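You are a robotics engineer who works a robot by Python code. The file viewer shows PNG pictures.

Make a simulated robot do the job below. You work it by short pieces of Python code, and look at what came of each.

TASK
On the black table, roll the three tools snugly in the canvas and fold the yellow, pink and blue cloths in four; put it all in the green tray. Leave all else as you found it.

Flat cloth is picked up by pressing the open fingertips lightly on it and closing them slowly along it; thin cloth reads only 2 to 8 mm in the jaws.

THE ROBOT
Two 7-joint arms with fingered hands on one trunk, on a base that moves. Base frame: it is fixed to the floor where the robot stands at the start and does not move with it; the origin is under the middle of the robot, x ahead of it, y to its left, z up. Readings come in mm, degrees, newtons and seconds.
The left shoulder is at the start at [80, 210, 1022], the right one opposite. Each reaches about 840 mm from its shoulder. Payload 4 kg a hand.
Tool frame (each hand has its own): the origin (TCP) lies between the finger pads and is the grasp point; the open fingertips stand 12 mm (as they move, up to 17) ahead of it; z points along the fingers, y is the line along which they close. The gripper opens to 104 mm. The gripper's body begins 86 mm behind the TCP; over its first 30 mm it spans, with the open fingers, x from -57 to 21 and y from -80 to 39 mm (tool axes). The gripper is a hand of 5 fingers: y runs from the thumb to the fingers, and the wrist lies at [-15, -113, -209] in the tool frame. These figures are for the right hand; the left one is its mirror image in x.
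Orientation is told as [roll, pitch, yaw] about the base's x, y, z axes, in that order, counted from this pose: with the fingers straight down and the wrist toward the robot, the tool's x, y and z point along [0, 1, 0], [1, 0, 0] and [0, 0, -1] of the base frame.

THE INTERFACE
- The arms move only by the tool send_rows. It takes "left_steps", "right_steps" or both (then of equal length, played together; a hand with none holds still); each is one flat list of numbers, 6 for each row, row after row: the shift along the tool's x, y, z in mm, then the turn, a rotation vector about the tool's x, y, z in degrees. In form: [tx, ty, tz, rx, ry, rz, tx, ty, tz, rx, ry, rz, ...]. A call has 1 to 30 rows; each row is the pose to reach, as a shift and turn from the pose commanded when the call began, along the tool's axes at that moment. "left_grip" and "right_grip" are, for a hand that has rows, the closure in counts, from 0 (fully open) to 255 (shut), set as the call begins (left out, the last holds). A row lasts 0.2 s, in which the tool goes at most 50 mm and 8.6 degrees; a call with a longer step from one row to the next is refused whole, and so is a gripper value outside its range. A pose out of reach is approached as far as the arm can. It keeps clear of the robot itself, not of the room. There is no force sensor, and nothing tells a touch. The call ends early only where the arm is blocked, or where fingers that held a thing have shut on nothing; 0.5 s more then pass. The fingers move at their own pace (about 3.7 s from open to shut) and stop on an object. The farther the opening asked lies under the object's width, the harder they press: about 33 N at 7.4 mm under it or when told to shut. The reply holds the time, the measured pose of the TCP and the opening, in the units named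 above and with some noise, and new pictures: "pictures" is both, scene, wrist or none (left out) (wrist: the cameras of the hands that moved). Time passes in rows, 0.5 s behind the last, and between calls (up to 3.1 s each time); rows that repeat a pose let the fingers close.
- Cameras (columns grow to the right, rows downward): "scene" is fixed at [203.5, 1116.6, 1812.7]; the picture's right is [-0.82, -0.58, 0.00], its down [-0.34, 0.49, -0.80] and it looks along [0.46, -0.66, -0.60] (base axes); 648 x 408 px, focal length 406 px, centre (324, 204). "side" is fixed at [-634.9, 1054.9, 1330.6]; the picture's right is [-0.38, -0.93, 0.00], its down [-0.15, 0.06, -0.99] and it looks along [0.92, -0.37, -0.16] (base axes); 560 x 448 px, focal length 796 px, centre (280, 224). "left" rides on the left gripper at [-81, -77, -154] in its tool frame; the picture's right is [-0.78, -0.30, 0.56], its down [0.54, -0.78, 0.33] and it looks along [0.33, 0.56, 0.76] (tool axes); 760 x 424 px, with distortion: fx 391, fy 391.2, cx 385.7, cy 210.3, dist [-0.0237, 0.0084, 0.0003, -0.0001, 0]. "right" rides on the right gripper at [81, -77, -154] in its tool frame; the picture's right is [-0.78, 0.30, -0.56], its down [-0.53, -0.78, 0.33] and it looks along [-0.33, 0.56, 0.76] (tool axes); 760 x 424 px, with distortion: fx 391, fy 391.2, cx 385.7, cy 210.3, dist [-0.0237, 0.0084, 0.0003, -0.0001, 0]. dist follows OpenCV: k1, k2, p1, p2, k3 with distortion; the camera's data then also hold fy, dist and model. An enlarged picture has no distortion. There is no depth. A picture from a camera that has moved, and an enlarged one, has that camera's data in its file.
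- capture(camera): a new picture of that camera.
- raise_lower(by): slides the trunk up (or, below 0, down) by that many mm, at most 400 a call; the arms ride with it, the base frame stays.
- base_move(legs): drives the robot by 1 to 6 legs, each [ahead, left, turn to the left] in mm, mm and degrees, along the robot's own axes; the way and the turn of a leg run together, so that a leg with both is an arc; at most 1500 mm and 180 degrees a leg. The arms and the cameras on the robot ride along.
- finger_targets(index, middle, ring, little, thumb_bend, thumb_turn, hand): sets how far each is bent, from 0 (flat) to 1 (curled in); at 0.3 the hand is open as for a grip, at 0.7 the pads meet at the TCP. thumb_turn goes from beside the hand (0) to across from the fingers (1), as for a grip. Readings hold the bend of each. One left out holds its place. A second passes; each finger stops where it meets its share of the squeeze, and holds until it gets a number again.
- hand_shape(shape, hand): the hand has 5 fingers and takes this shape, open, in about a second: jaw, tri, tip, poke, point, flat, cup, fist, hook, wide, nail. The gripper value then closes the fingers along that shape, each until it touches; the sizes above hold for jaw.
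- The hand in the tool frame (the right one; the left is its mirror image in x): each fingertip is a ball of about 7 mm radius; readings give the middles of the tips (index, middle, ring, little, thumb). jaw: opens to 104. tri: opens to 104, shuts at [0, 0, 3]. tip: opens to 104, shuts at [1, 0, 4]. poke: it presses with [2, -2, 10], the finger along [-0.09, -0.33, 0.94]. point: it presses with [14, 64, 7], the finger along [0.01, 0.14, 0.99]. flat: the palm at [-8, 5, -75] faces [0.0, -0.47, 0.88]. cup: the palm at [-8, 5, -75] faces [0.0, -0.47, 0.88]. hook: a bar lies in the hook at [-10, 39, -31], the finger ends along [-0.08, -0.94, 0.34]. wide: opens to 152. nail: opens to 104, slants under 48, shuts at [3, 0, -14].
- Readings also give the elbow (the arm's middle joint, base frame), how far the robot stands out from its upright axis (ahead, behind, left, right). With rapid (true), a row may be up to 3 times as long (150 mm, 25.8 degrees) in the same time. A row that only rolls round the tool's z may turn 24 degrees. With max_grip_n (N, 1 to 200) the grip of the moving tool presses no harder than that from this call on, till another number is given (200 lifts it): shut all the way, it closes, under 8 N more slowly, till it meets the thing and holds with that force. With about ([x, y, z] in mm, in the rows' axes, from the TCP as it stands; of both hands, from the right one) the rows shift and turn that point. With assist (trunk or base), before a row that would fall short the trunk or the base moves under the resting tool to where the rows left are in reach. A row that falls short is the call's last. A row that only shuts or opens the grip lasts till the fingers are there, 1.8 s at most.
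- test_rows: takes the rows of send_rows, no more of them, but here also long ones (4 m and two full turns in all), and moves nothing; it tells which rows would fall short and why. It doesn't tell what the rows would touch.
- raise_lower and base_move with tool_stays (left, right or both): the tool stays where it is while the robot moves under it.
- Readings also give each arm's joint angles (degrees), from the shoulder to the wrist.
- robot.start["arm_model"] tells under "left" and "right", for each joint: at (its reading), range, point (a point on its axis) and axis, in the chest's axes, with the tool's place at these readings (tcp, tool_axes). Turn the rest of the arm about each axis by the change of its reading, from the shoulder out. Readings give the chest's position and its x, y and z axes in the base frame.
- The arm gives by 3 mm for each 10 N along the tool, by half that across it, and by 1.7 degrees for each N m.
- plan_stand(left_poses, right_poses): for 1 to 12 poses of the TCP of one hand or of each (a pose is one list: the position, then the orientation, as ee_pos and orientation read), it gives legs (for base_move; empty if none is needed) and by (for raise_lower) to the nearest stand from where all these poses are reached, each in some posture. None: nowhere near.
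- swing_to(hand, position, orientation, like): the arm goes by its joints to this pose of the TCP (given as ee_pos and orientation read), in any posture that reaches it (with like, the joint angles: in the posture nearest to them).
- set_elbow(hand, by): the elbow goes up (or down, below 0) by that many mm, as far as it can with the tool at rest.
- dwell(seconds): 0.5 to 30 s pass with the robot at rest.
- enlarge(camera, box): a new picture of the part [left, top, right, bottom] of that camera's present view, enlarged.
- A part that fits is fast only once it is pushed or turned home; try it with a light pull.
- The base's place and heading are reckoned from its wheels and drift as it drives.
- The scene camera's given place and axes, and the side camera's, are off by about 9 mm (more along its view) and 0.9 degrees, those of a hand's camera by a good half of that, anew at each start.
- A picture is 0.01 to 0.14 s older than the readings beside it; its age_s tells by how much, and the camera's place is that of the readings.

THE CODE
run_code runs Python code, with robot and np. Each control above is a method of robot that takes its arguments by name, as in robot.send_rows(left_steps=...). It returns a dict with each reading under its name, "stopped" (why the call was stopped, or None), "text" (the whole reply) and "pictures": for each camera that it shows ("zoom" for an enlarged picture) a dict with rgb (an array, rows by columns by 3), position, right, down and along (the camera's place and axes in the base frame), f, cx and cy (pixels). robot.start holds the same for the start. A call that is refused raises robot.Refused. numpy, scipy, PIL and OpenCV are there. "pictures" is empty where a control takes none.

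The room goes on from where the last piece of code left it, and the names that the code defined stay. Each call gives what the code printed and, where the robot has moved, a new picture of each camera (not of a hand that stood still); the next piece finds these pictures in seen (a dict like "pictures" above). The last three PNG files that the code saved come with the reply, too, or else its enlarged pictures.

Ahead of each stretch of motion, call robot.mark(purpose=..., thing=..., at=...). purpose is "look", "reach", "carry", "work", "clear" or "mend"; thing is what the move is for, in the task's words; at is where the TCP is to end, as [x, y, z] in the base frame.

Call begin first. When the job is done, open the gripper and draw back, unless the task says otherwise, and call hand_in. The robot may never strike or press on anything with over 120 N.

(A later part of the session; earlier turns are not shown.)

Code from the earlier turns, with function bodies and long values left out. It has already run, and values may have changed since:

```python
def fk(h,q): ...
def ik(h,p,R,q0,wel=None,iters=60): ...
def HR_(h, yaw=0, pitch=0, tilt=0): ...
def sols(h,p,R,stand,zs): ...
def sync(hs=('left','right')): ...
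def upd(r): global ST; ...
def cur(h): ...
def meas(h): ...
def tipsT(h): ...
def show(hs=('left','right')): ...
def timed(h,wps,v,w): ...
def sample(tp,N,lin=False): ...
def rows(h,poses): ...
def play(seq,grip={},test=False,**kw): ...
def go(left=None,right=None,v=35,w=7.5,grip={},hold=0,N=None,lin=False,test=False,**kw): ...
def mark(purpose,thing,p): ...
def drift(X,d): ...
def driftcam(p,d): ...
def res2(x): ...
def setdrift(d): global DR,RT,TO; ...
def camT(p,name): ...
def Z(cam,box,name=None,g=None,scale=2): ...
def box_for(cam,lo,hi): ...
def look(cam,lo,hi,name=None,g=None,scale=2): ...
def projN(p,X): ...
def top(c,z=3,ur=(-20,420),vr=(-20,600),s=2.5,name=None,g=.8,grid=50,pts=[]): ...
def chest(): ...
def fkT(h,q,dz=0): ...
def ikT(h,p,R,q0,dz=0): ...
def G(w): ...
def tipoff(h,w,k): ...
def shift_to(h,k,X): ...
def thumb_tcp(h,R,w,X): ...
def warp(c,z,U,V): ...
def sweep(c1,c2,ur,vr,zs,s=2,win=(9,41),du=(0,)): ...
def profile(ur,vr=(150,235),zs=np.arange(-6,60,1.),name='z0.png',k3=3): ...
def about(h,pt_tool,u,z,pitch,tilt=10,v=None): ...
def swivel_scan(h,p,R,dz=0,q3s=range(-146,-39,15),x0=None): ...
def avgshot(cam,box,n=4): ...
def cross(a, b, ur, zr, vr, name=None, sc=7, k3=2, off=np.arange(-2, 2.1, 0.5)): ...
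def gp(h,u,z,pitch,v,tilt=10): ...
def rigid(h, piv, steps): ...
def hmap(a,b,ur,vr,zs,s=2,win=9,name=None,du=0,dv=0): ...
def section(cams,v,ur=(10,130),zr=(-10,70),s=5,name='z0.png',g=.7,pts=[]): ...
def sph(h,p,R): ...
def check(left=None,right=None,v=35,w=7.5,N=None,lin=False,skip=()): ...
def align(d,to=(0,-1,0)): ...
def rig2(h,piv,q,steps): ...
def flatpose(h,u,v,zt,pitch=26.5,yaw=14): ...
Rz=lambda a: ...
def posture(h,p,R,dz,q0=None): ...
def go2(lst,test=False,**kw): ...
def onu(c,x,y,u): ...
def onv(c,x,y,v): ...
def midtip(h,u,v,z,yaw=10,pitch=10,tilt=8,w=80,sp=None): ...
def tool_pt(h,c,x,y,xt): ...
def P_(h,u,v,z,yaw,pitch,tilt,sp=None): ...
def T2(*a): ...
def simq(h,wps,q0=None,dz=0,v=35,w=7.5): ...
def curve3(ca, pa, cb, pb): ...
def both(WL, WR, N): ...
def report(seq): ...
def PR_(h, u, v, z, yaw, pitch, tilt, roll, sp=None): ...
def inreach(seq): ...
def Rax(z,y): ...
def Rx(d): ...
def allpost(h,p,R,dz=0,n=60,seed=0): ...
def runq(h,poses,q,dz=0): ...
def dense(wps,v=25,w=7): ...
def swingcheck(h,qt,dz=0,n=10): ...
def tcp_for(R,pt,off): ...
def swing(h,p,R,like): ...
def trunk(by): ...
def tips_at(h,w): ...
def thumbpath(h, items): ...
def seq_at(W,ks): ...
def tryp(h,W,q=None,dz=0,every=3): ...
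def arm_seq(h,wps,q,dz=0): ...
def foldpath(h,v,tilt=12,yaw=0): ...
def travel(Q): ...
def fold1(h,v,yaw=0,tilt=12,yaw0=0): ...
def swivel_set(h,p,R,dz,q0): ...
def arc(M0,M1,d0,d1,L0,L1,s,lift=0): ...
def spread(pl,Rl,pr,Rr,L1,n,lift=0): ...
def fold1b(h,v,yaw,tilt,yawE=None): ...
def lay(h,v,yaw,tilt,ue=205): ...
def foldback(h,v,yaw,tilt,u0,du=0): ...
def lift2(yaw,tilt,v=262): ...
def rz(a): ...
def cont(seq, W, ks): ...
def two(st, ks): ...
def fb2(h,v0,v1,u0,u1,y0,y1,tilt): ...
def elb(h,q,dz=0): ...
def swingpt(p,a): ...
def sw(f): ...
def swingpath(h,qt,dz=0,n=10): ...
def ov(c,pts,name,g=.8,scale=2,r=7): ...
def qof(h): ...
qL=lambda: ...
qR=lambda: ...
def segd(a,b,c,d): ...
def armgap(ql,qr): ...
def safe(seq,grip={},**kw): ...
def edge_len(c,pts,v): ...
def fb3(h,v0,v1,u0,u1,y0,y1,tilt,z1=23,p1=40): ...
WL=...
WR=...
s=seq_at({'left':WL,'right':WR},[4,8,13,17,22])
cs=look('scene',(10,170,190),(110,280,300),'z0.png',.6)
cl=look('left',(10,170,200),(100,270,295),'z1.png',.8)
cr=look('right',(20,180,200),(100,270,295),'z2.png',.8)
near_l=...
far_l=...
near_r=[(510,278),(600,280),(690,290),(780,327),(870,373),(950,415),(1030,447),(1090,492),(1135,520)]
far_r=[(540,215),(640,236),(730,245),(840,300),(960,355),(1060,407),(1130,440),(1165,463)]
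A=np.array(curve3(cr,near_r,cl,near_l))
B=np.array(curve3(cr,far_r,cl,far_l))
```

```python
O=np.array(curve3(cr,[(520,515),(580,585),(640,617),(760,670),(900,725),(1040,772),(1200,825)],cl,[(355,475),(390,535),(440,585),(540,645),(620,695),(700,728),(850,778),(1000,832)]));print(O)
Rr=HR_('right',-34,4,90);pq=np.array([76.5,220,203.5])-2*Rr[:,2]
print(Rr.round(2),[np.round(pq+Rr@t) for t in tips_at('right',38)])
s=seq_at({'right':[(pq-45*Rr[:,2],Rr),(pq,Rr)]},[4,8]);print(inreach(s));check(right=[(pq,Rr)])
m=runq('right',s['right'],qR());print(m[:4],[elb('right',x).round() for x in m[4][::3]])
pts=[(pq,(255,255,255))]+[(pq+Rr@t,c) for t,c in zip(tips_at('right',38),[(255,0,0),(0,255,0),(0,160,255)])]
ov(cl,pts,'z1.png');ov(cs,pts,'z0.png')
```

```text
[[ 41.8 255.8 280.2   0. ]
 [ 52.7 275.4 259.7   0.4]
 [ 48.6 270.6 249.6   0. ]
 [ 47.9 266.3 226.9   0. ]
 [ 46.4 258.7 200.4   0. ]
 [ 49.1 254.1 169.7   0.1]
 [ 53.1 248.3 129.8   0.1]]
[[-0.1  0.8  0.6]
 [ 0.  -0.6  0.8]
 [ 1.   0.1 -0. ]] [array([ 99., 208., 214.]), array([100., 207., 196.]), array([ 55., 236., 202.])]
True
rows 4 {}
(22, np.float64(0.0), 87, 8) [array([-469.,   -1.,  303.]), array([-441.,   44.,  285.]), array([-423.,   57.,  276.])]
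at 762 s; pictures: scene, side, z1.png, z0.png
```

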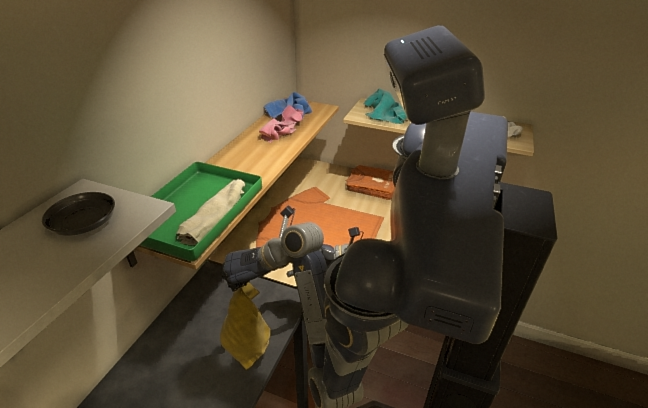

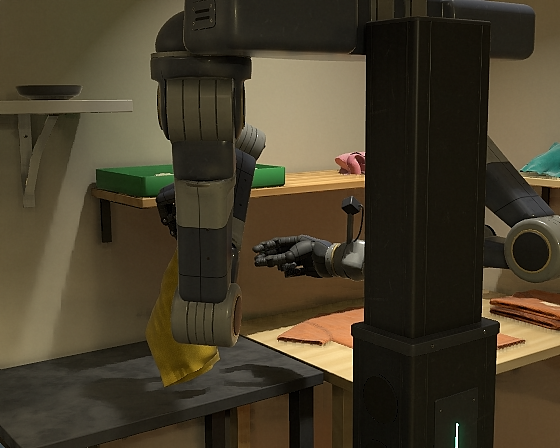

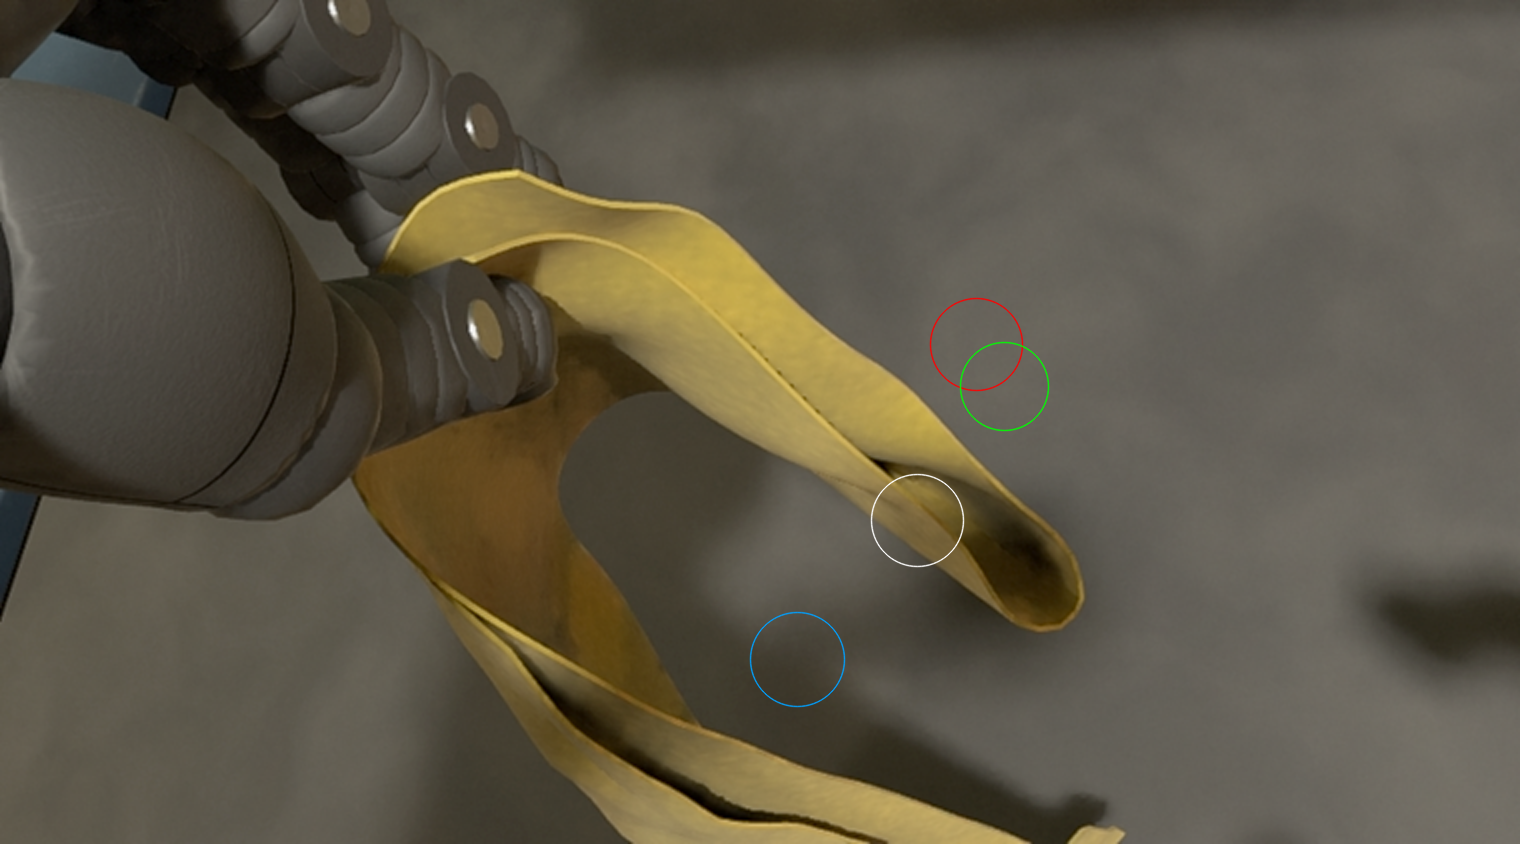

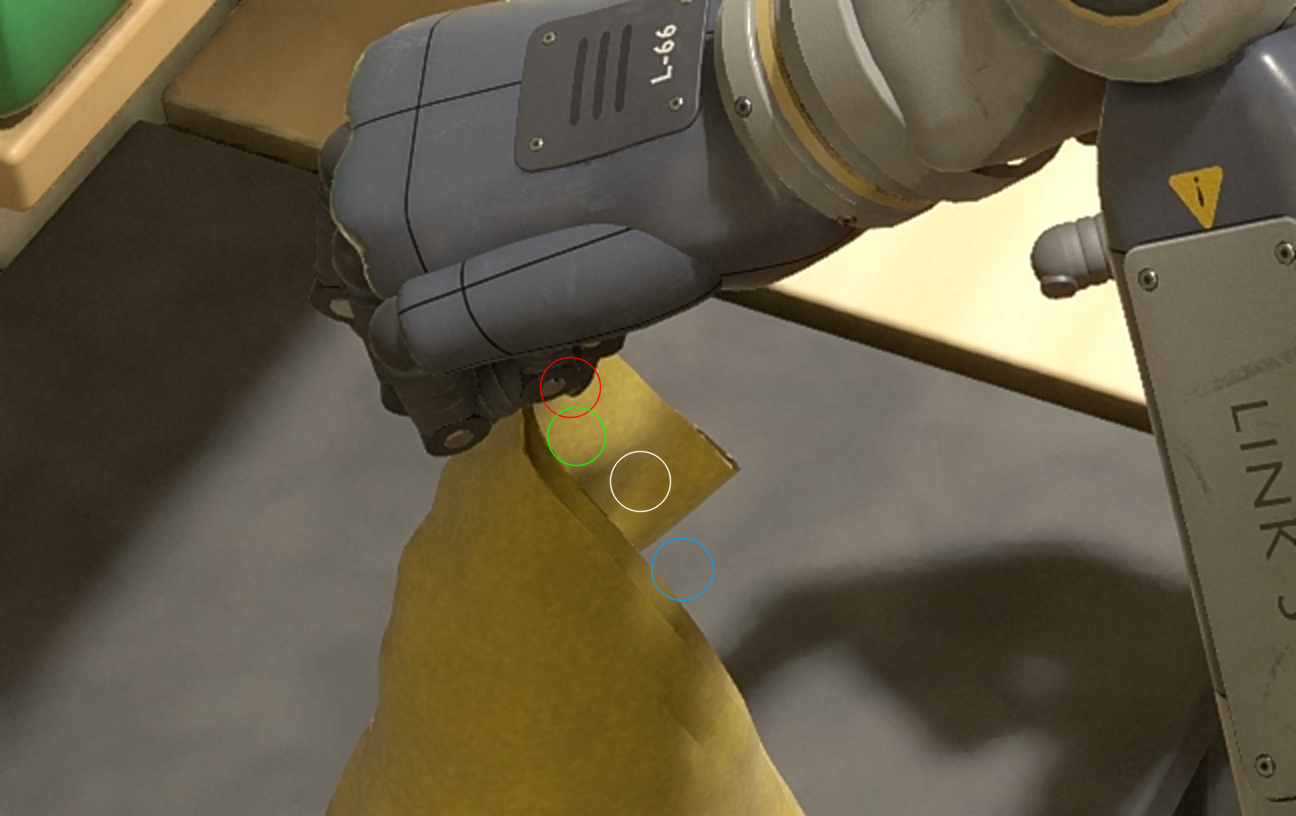

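```python
pq2=pq+2*Rr[:,1]+2*Rr[:,2]+[0,0,1]
s=seq_at({'right':[(pq2-45*Rr[:,2],Rr),(pq2,Rr)]},[4,8])
mark('reach','yellow cloth: fold corner of the strip',pq2)
safe(s,{'right':G(37)})
play({'right':[cur('right')]},{'right':255},max_grip_n=20);show();print(np.linalg.norm(cur('left')[0]-cur('right')[0]))
cs=look('scene',(10,170,170),(110,280,300),'z0.png',.6)
cl=look('left',(10,170,200),(100,270,295),'z1.png',.8)
cr=look('right',(40,190,180),(100,270,295),'z2.png',.8)
```

```text
left t 766.5 pos [ 77.6 256.8 286.9] err [ 1.6  0.8 -1.1] rot err [-0.1  0.2 -0.1] open 0.0 elbow [-214.  382.  228.] q [ -34.   16.  -10.  122.  -39. -102.   53.]
right t 766.5 pos [ 80. 217. 204.] err [ 1.8 -1.9 -0.6] rot err [-0.   0.1 -0.3] open 0.0 elbow [-415.   63.  273.] q [ 29. -31. -36.  94. 140. -25. -74.]
91.27531429773501
at 767 s; pictures: scene, right, side, z0.png, z1.png, z2.png
```

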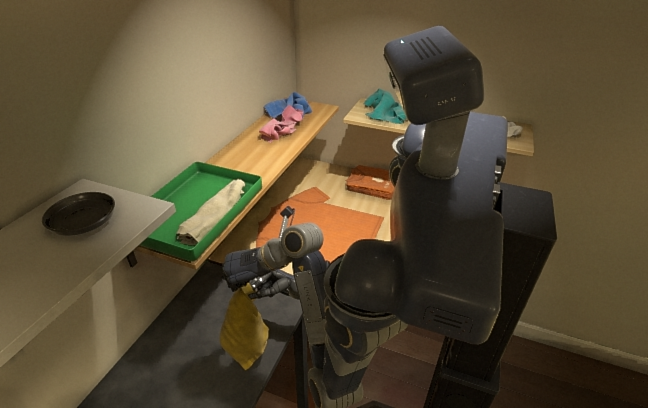

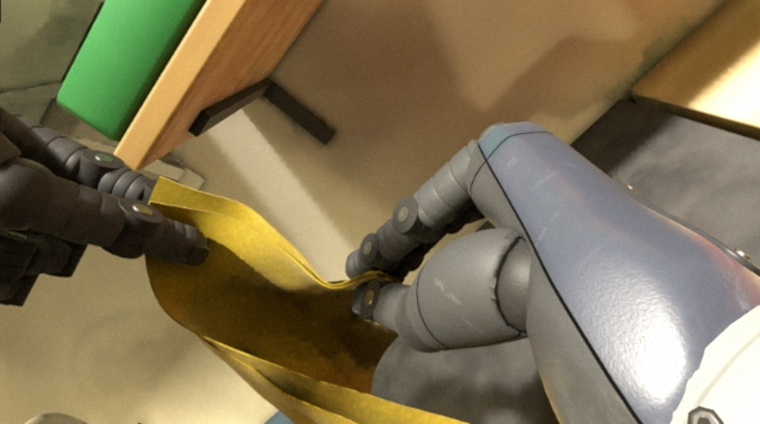

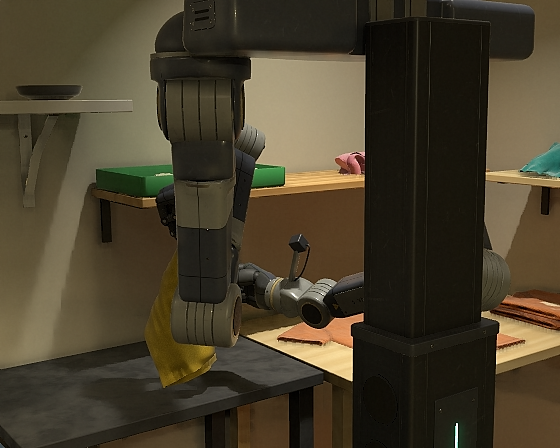

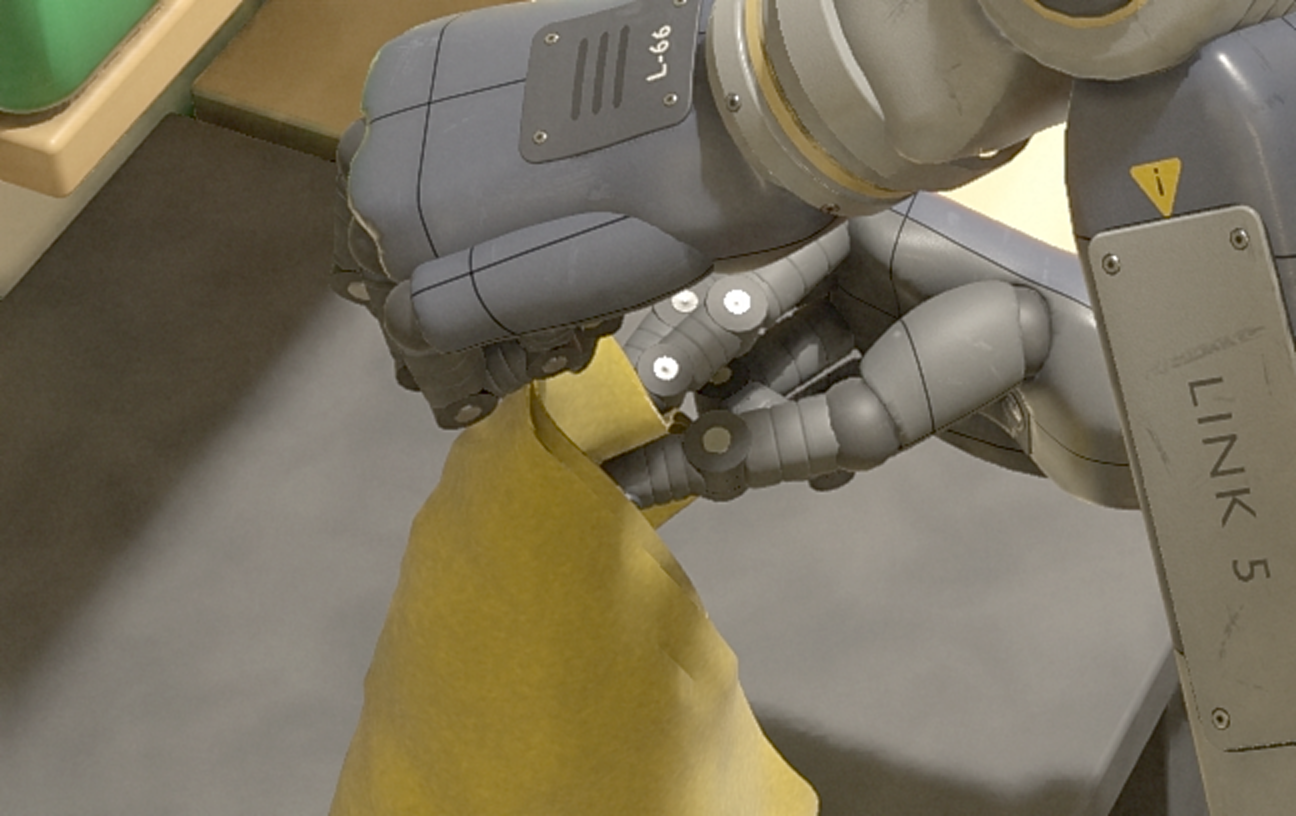

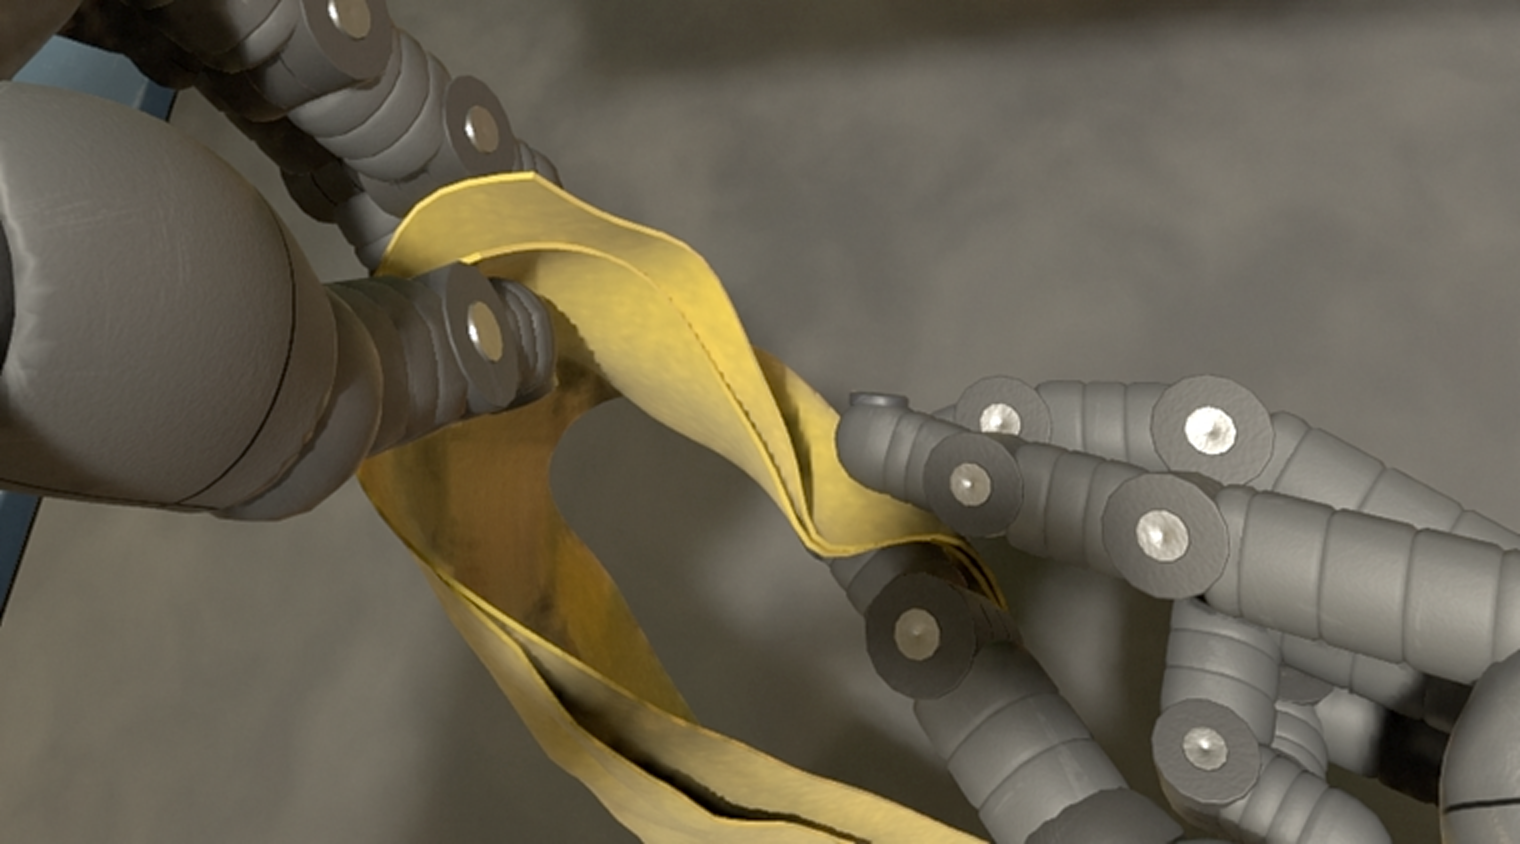

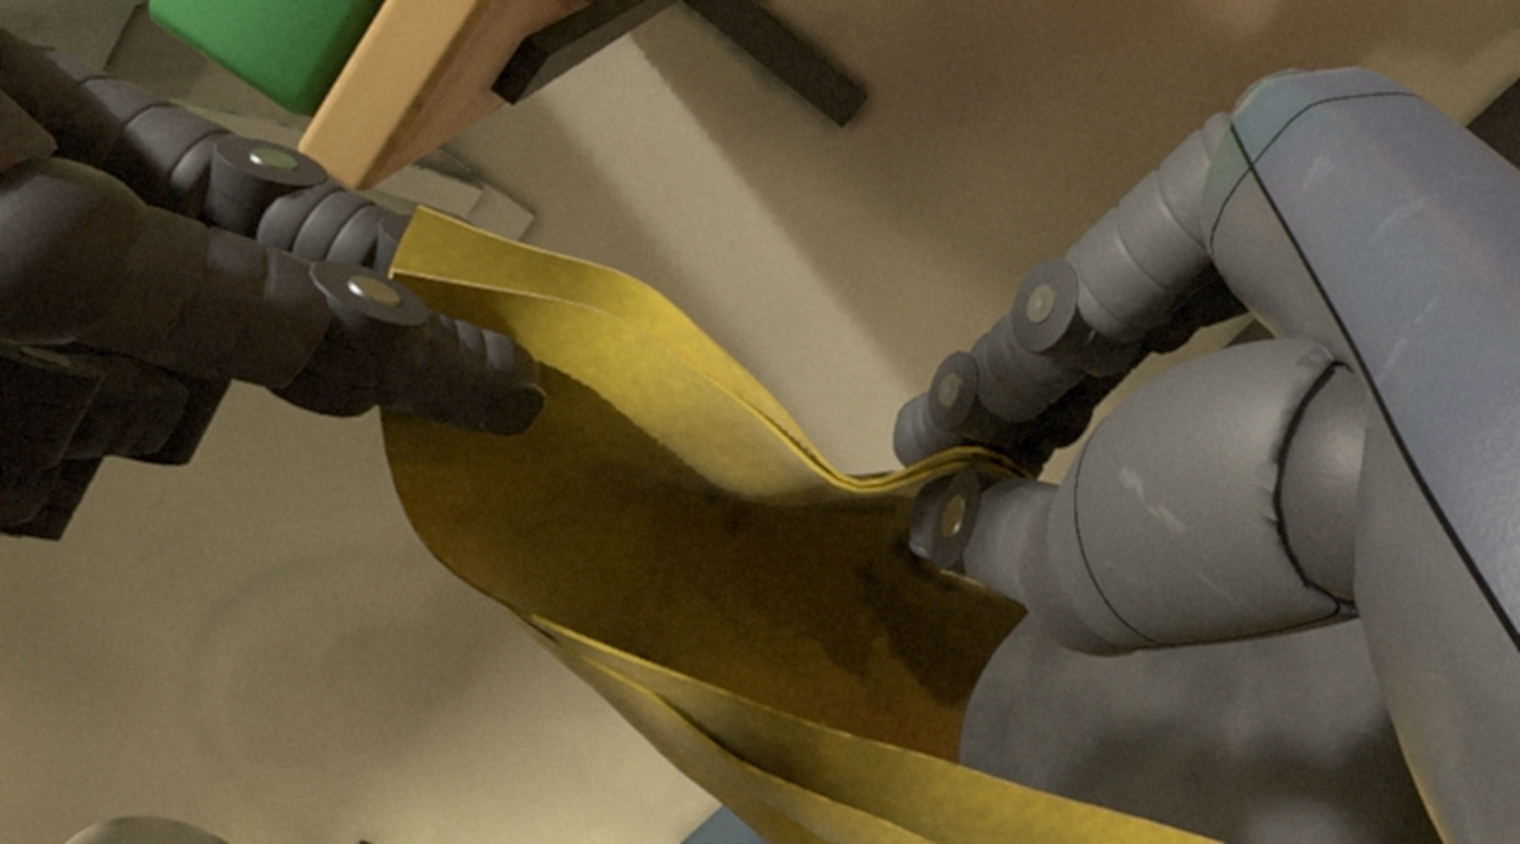

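```python
st=[(P_('left',72,266,285,-10,14,30),P_('right',78,201,221,-18,8,66)),
    (P_('left',48,280,277,0,17,42),P_('right',52,192,253,-4,14,45)),
    (P_('left',20,285,270,4,18,44),P_('right',20,193,270,0,18,34)),
    (P_('left',-28,285,258,4,19,44),P_('right',-28,193,258,4,19,31)),
    (P_('left',-46,285,222,4,16,44),P_('right',-46,193,222,4,16,31))]
s=two(st,[4,8,11,14,18]);report(s)
for h,q in(('left',qL()),('right',qR())):
    m=runq(h,s[h],q);print(h,m[:4],m[4][-1].round(),[elb(h,x).round() for x in m[4][::4]])
mark('work','yellow cloth: level the strip for the second fold',(-46,239,222))
safe(s);show()
cs=look('scene',(-90,150,-40),(0,330,260),'z0.png',.6)
cd=look('side',(-90,150,-40),(0,330,260),'z1.png',.6)
```

```text
rows 18 span 91 92 {'hands': (73, 17, (12, 12))}
left (13, np.float64(0.0), 163, 12) [-10. -43.  15. 130.  71. -47. -24.] [array([-236.,  397.,  224.]), array([-326.,  430.,  228.]), array([-376.,  431.,  243.]), array([-447.,  438.,  283.]), array([-482.,  441.,  315.])]
right (2, np.float64(8.1), 119, 37) [-100.  -46.   27.  135.  147.   57.  -80.] [array([-413.,   25.,  263.]), array([-302., -171.,  272.]), array([-216., -233.,  327.]), array([-222., -226.,  319.]), array([-229., -235.,  327.])]
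right hand would fall short: row 9, 10 (row 9: joint 1, 5 at its end (1 is at the shoulder); short by 7.0 mm and 3.0 degrees; another posture of the arm reaches the last pose; with assist the robot looks for a place from which the rows are in reach)
Traceback (most recent call last):
  File "code449", line 10, in <module>
    safe(s);show()
    ~~~~^^^
  File "code418", line 2, in safe
    assert inreach(seq),'not in reach'
           ~~~~~~~^^^^^
AssertionError: not in reach
at 767 s; pictures: scene, side
```

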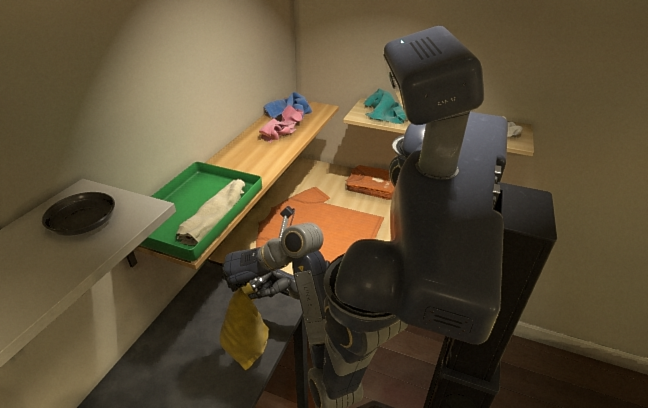

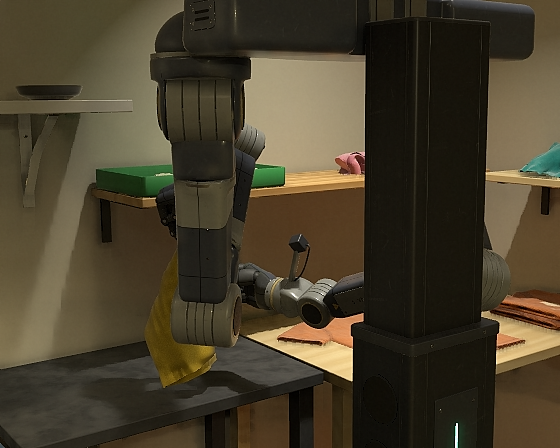

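```python
for (o1,o2,o3) in [((-28,6,62),(-16,12,40),(-3,17,32)),((-24,4,62),(-12,10,40),(-2,16,32)),((-30,8,64),(-20,14,42),(-6,18,33))]:
    st=[(P_('left',74,266,285,-14,14,28),P_('right',80,201,221,*o1)),
    (P_('left',52,280,277,-3,17,41),P_('right',58,192,253,*o2)),
    (P_('left',24,285,270,4,18,44),P_('right',25,193,270,*o3)),
    (P_('left',-28,285,258,4,19,44),P_('right',-28,193,258,4,19,31)),
    (P_('left',-46,285,222,4,16,44),P_('right',-46,193,222,4,16,31))]
    s=two(st,[4,8,11,15,19]);report(s);print(inreach(s))
    m=runq('right',s['right'],qR());print(m[:4],m[4][-1].round(),[elb('right',x).round() for x in m[4][::3]],np.array(m[4])[:,5].max().round())
```

```text
rows 19 span 91 92 {'hands': (66, 4, (0, 0))}
True
(2, np.float64(4.8), 107, 32) [-98. -46.  26. 135. 147.  56. -81.] [array([-418.,   36.,  268.]), array([-378.,  -55.,  248.]), array([-332.,  -87.,  240.]), array([-233., -175.,  274.]), array([-227., -210.,  302.]), array([-232., -230.,  322.]), array([-237., -234.,  325.])] 64.0
rows 19 span 91 92 {'hands': (71, 3, (0, 0))}
right hand would fall short: row 8, 9, 10, 11 (row 8: joint 1, 5 at its end (1 is at the shoulder); short by 11.0 mm and 6.0 degrees; another posture of the arm reaches the last pose; with assist the robot looks for a place from which the rows are in reach)
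False
(2, np.float64(11.7), 117, 24) [-98. -46.  26. 135. 147.  56. -81.] [array([-415.,   27.,  265.]), array([-346., -101.,  248.]), array([-228., -192.,  287.]), array([-231., -182.,  279.]), array([-225., -211.,  304.]), array([-232., -230.,  322.]), array([-237., -234.,  326.])] 63.0
rows 19 span 91 92 {'hands': (67, 4, (0, 0))}
True
(2, np.float64(0.3), 100, 29) [ -62.  -38.    9.  135.  155.   43. -110.] [array([-419.,   44.,  270.]), array([-391.,  -40.,  252.]), array([-367.,  -53.,  244.]), array([-359.,  -58.,  241.]), array([-335., -142.,  263.]), array([-349., -175.,  287.]), array([-358., -183.,  296.])] 57.0
at 767 s; pictures: scene, side
```

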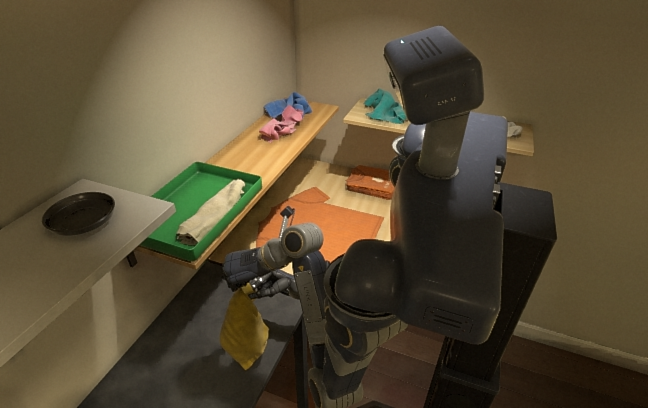

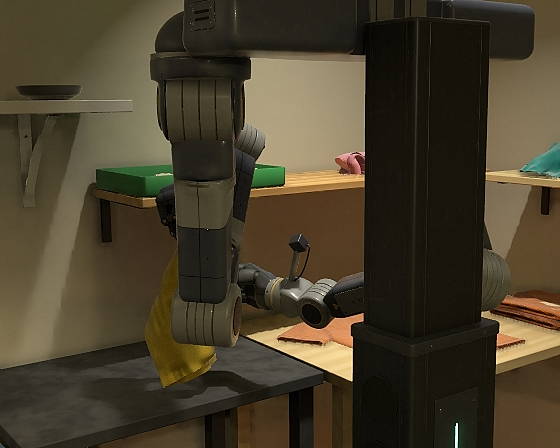

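```python
import itertools
res=[]
for o1,o2,dv in itertools.product([(-5,0,80),(5,0,85),(-10,10,80),(0,12,82),(-15,-5,70)],[(15,8,58),(20,14,55),(10,0,50),(12,20,60)],[0,-40]):
    st=[(P_('left',74,266+dv/2,285,-14,14,28),P_('right',80,201+dv/2,221,*o1)),
    (P_('left',52,280+dv,277,-3,17,41),P_('right',58,192+dv,253,*o2)),
    (P_('left',24,285+dv,270,4,18,44),P_('right',25,193+dv,270,14,16,38)),
    (P_('left',-28,285+dv/2,258,4,19,44),P_('right',-28,193+dv/2,258,8,18,31)),
    (P_('left',-46,285,222,4,16,44),P_('right',-46,193,222,4,16,31))]
    s=two(st,[5,9,12,16,20]);m=runq('right',s['right'],qR());Q=np.array(m[4])
    res.append((Q[:,5].max().round(),o1,o2,dv,m[:4],Q[-1].round()))
res.sort(key=lambda r:r[0])
for r in res[:14]: print(r)
```

```text
(np.float64(-25.0), (0, 12, 82), (15, 8, 58), 0, (8, np.float64(0.0), 124, 13), array([ -3., -42., -21., 135.,   6., -37.,  12.]))
(np.float64(-25.0), (0, 12, 82), (15, 8, 58), -40, (7, np.float64(0.0), 125, 14), array([  3., -44., -24., 135.,  10., -37.,   4.]))
(np.float64(-25.0), (0, 12, 82), (20, 14, 55), 0, (8, np.float64(0.0), 124, 13), array([ -3., -42., -22., 135.,   6., -37.,  11.]))
(np.float64(-25.0), (0, 12, 82), (20, 14, 55), -40, (7, np.float64(0.0), 125, 14), array([  4., -44., -24., 135.,  10., -37.,   3.]))
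(np.float64(-25.0), (0, 12, 82), (10, 0, 50), 0, (8, np.float64(0.0), 124, 15), array([ -3., -42., -21., 135.,   5., -37.,  12.]))
(np.float64(-25.0), (0, 12, 82), (10, 0, 50), -40, (7, np.float64(0.0), 125, 14), array([  3., -44., -24., 135.,  10., -37.,   4.]))
(np.float64(-25.0), (0, 12, 82), (12, 20, 60), 0, (8, np.float64(0.0), 124, 13), array([ -3., -42., -21., 135.,   6., -37.,  12.]))
(np.float64(-25.0), (0, 12, 82), (12, 20, 60), -40, (7, np.float64(0.0), 125, 14), array([  3., -44., -24., 135.,  10., -37.,   4.]))
(np.float64(-23.0), (5, 0, 85), (15, 8, 58), 0, (8, np.float64(0.0), 134, 21), array([ -5., -42., -21., 135.,   4., -36.,  14.]))
(np.float64(-23.0), (5, 0, 85), (15, 8, 58), -40, (7, np.float64(0.0), 134, 22), array([  2., -43., -24., 135.,   9., -37.,   6.]))
(np.float64(-23.0), (5, 0, 85), (20, 14, 55), 0, (8, np.float64(0.0), 134, 21), array([ -5., -42., -21., 135.,   5., -37.,  14.]))
(np.float64(-23.0), (5, 0, 85), (20, 14, 55), -40, (7, np.float64(0.0), 134, 22), array([  2., -44., -24., 135.,   9., -37.,   5.]))
(np.float64(-23.0), (5, 0, 85), (10, 0, 50), 0, (8, np.float64(0.0), 134, 21), array([ -6., -41., -20., 135.,   4., -36.,  15.]))
(np.float64(-23.0), (5, 0, 85), (10, 0, 50), -40, (7, np.float64(0.0), 134, 22), array([  2., -43., -23., 135.,   9., -37.,   6.]))
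at 767 s; pictures: none, as the robot has not moved
```

```python
st=[(P_('left',74,266,285,-10,14,30),P_('right',80,201,221,0,12,82)),
    (P_('left',52,280,277,0,17,42),P_('right',58,192,253,10,14,58)),
    (P_('left',24,285,270,4,18,44),P_('right',25,193,270,10,17,40)),
    (P_('left',-28,285,258,4,19,44),P_('right',-28,193,258,6,19,32)),
    (P_('left',-46,285,222,4,16,44),P_('right',-46,193,222,4,16,31))]
s=two(st,[5,9,12,16,20]);report(s);m=runq('right',s['right'],qR());print(m[:4],m[4][-1].round())
mark('work','yellow cloth: level the strip for the second fold',(-46,239,222))
safe(s);show()
cs=look('scene',(-90,150,-40),(0,330,260),'z0.png',.6)
cd=look('side',(-90,150,-40),(0,330,260),'z1.png',.6)
```

```text
rows 20 span 91 93 {'hands': (73, 19, (12, 12))}
(8, np.float64(0.0), 124, 13) [ -2. -42. -22. 135.   6. -37.  11.]
left t 771.8 pos [-44.9 285.1 223.2] err [1.1 0.1 1.2] rot err [-0.3  0.   0.4] open 0.0 elbow [-483.  437.  314.] q [ -8. -43.  14. 130.  70. -48. -24.]
right t 771.8 pos [-45.9 192.4 221.9] err [ 0.1 -0.6 -0.1] rot err [ 0.2  0.  -0.2] open 0.0 elbow [-466.  -56.  306.] q [-11. -40. -17. 135.   1. -36.  21.]
at 772 s; pictures: scene, right, left, side, z0.png, z1.png
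```

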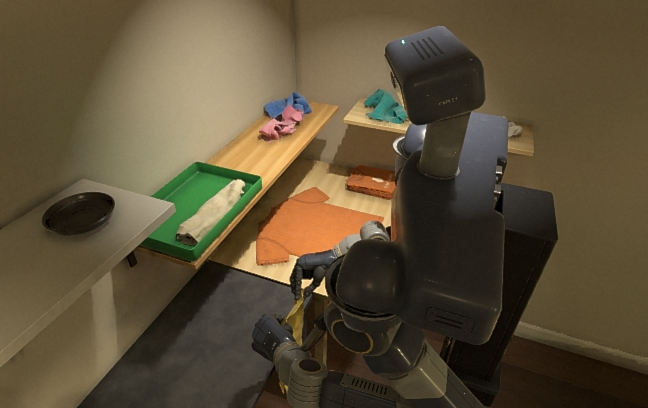

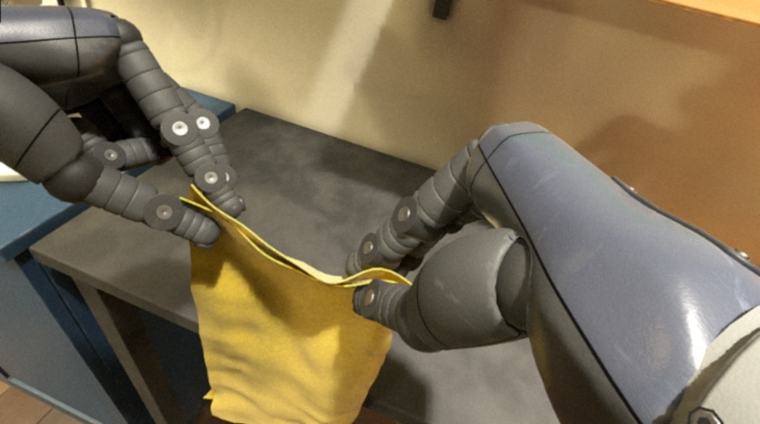

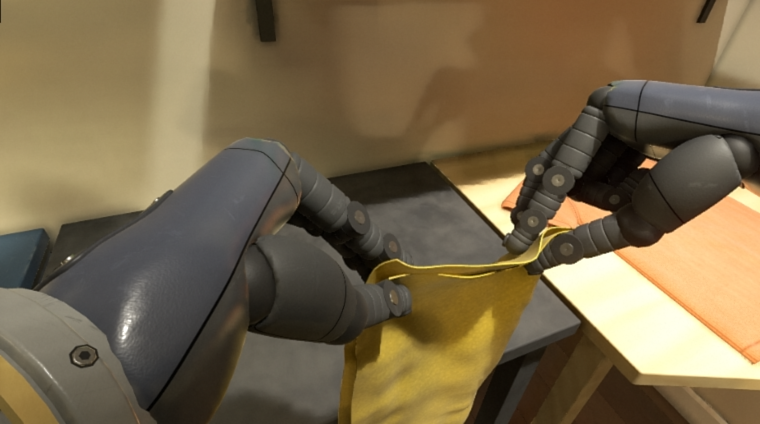

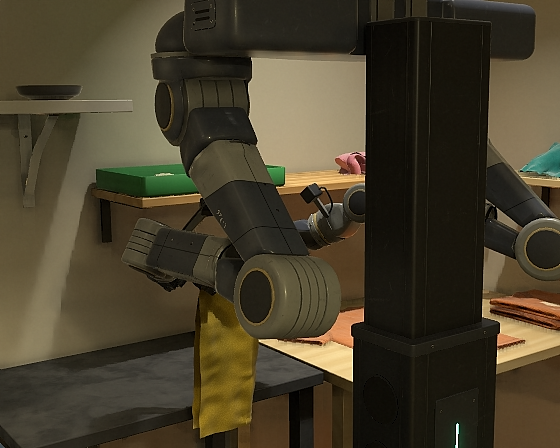

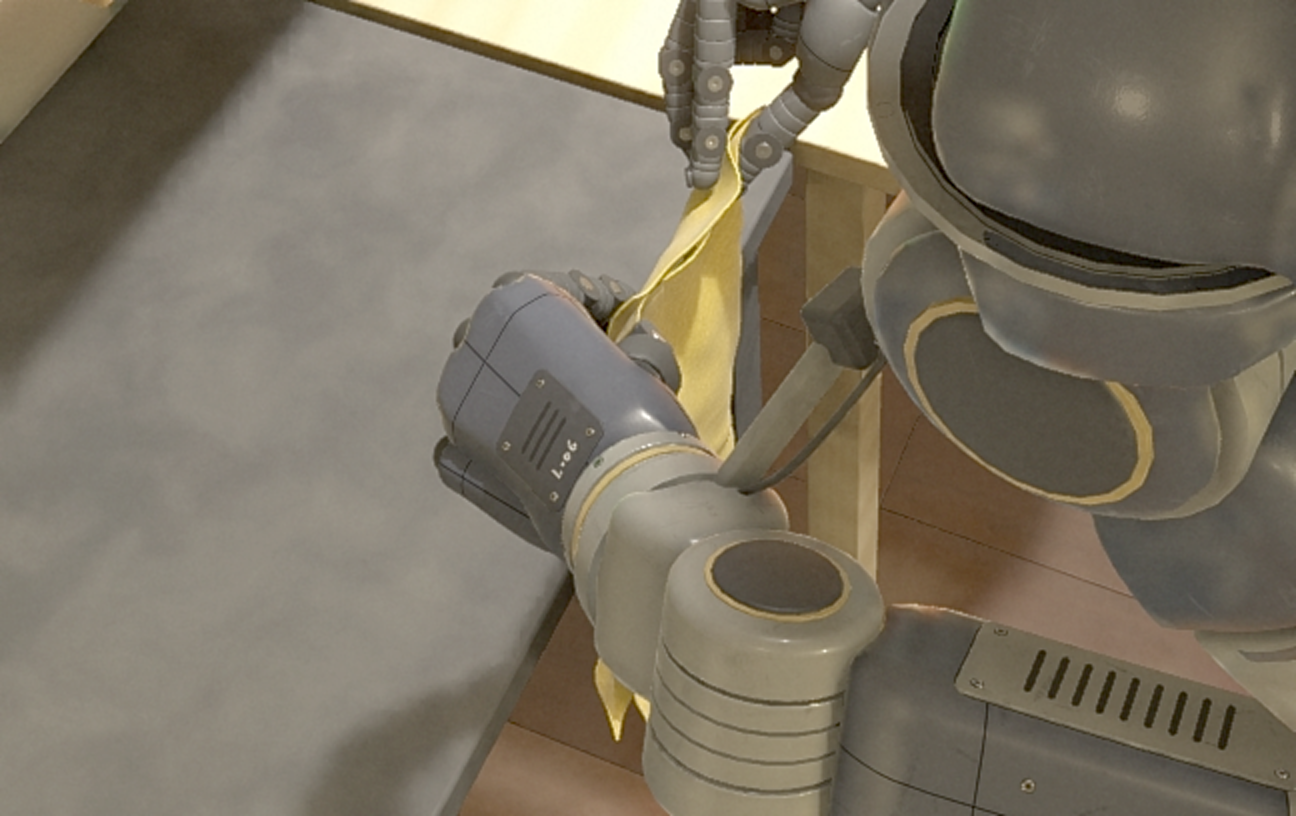

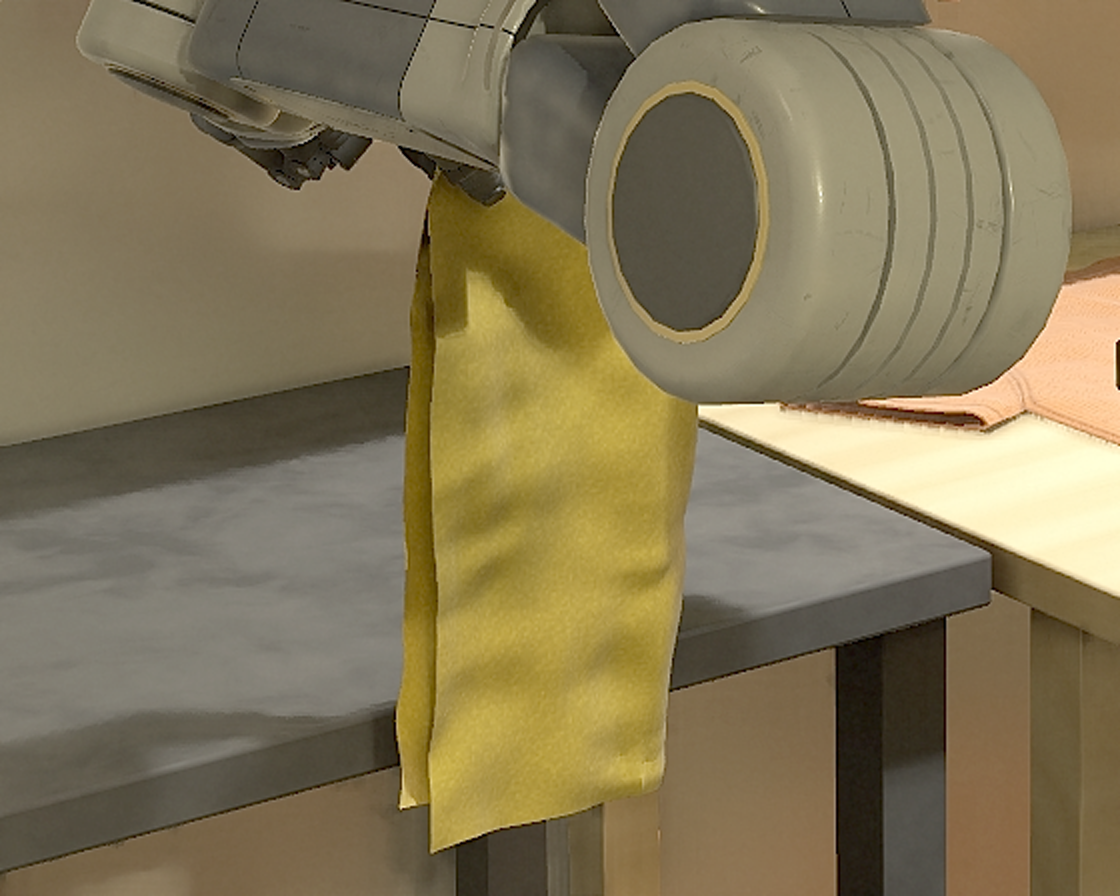

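```python
print(onu(cd,400/2,808/2,-32).round(),onu(cd,430/2,853/2,-58).round(),onu(cd,655/2,790/2,-46).round())
VL2,VR2=285,193
s=both(lay('left',VL2,4,41,214),lay('right',VR2,4,29,214),13);report(s)
sf=cont(s,{'left':fb3('left',VL2,VL2,214,4,4,4,41),'right':fb3('right',VR2,VR2,214,4,4,4,29)},[1,3,5,7,10,12,14]);report(sf);print(inreach(sf))
mark('work','yellow cloth: lay the strip on the table',(214,239,26));safe(s);show()
cs=look('scene',(-40,130,-50),(240,330,30),'z0.png',.7)
cd=look('side',(-40,150,-40),(120,320,30),'z1.png',.7)
top(cs,2,(-60,260),(120,360),3,'z2.png',grid=20)
```

```text
[-32. 309. -26.] [-58. 311. -34.] [-46. 203. -41.]
rows 13 span 92 92 {'hands': (72, 12, (12, 12)), 'ltable': (21, 12, 8), 'rtable': (32, 12, 8)}
rows 27 span 92 92 {'hands': (72, 15, (12, 12)), 'ltable': (21, 26, 8), 'rtable': (30, 26, 8)}
True
left t 775.9 pos [215.1 284.9  26.1] err [ 1.1 -0.1  0.1] rot err [-0.4  0.   0.3] open 0.0 elbow [-206.  399.  228.] q [ -8.  16.  18.  56.  65. -45. -44.]
right t 775.9 pos [215.  192.8  25.8] err [ 1.  -0.2 -0.2] rot err [0.3 0.1 0.2] open 0.0 elbow [-217.    7.  225.] q [-14.  13.   3.  64.  38. -27. -12.]
at 776 s; pictures: scene, right, left, side, z0.png, z1.png, z2.png
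```

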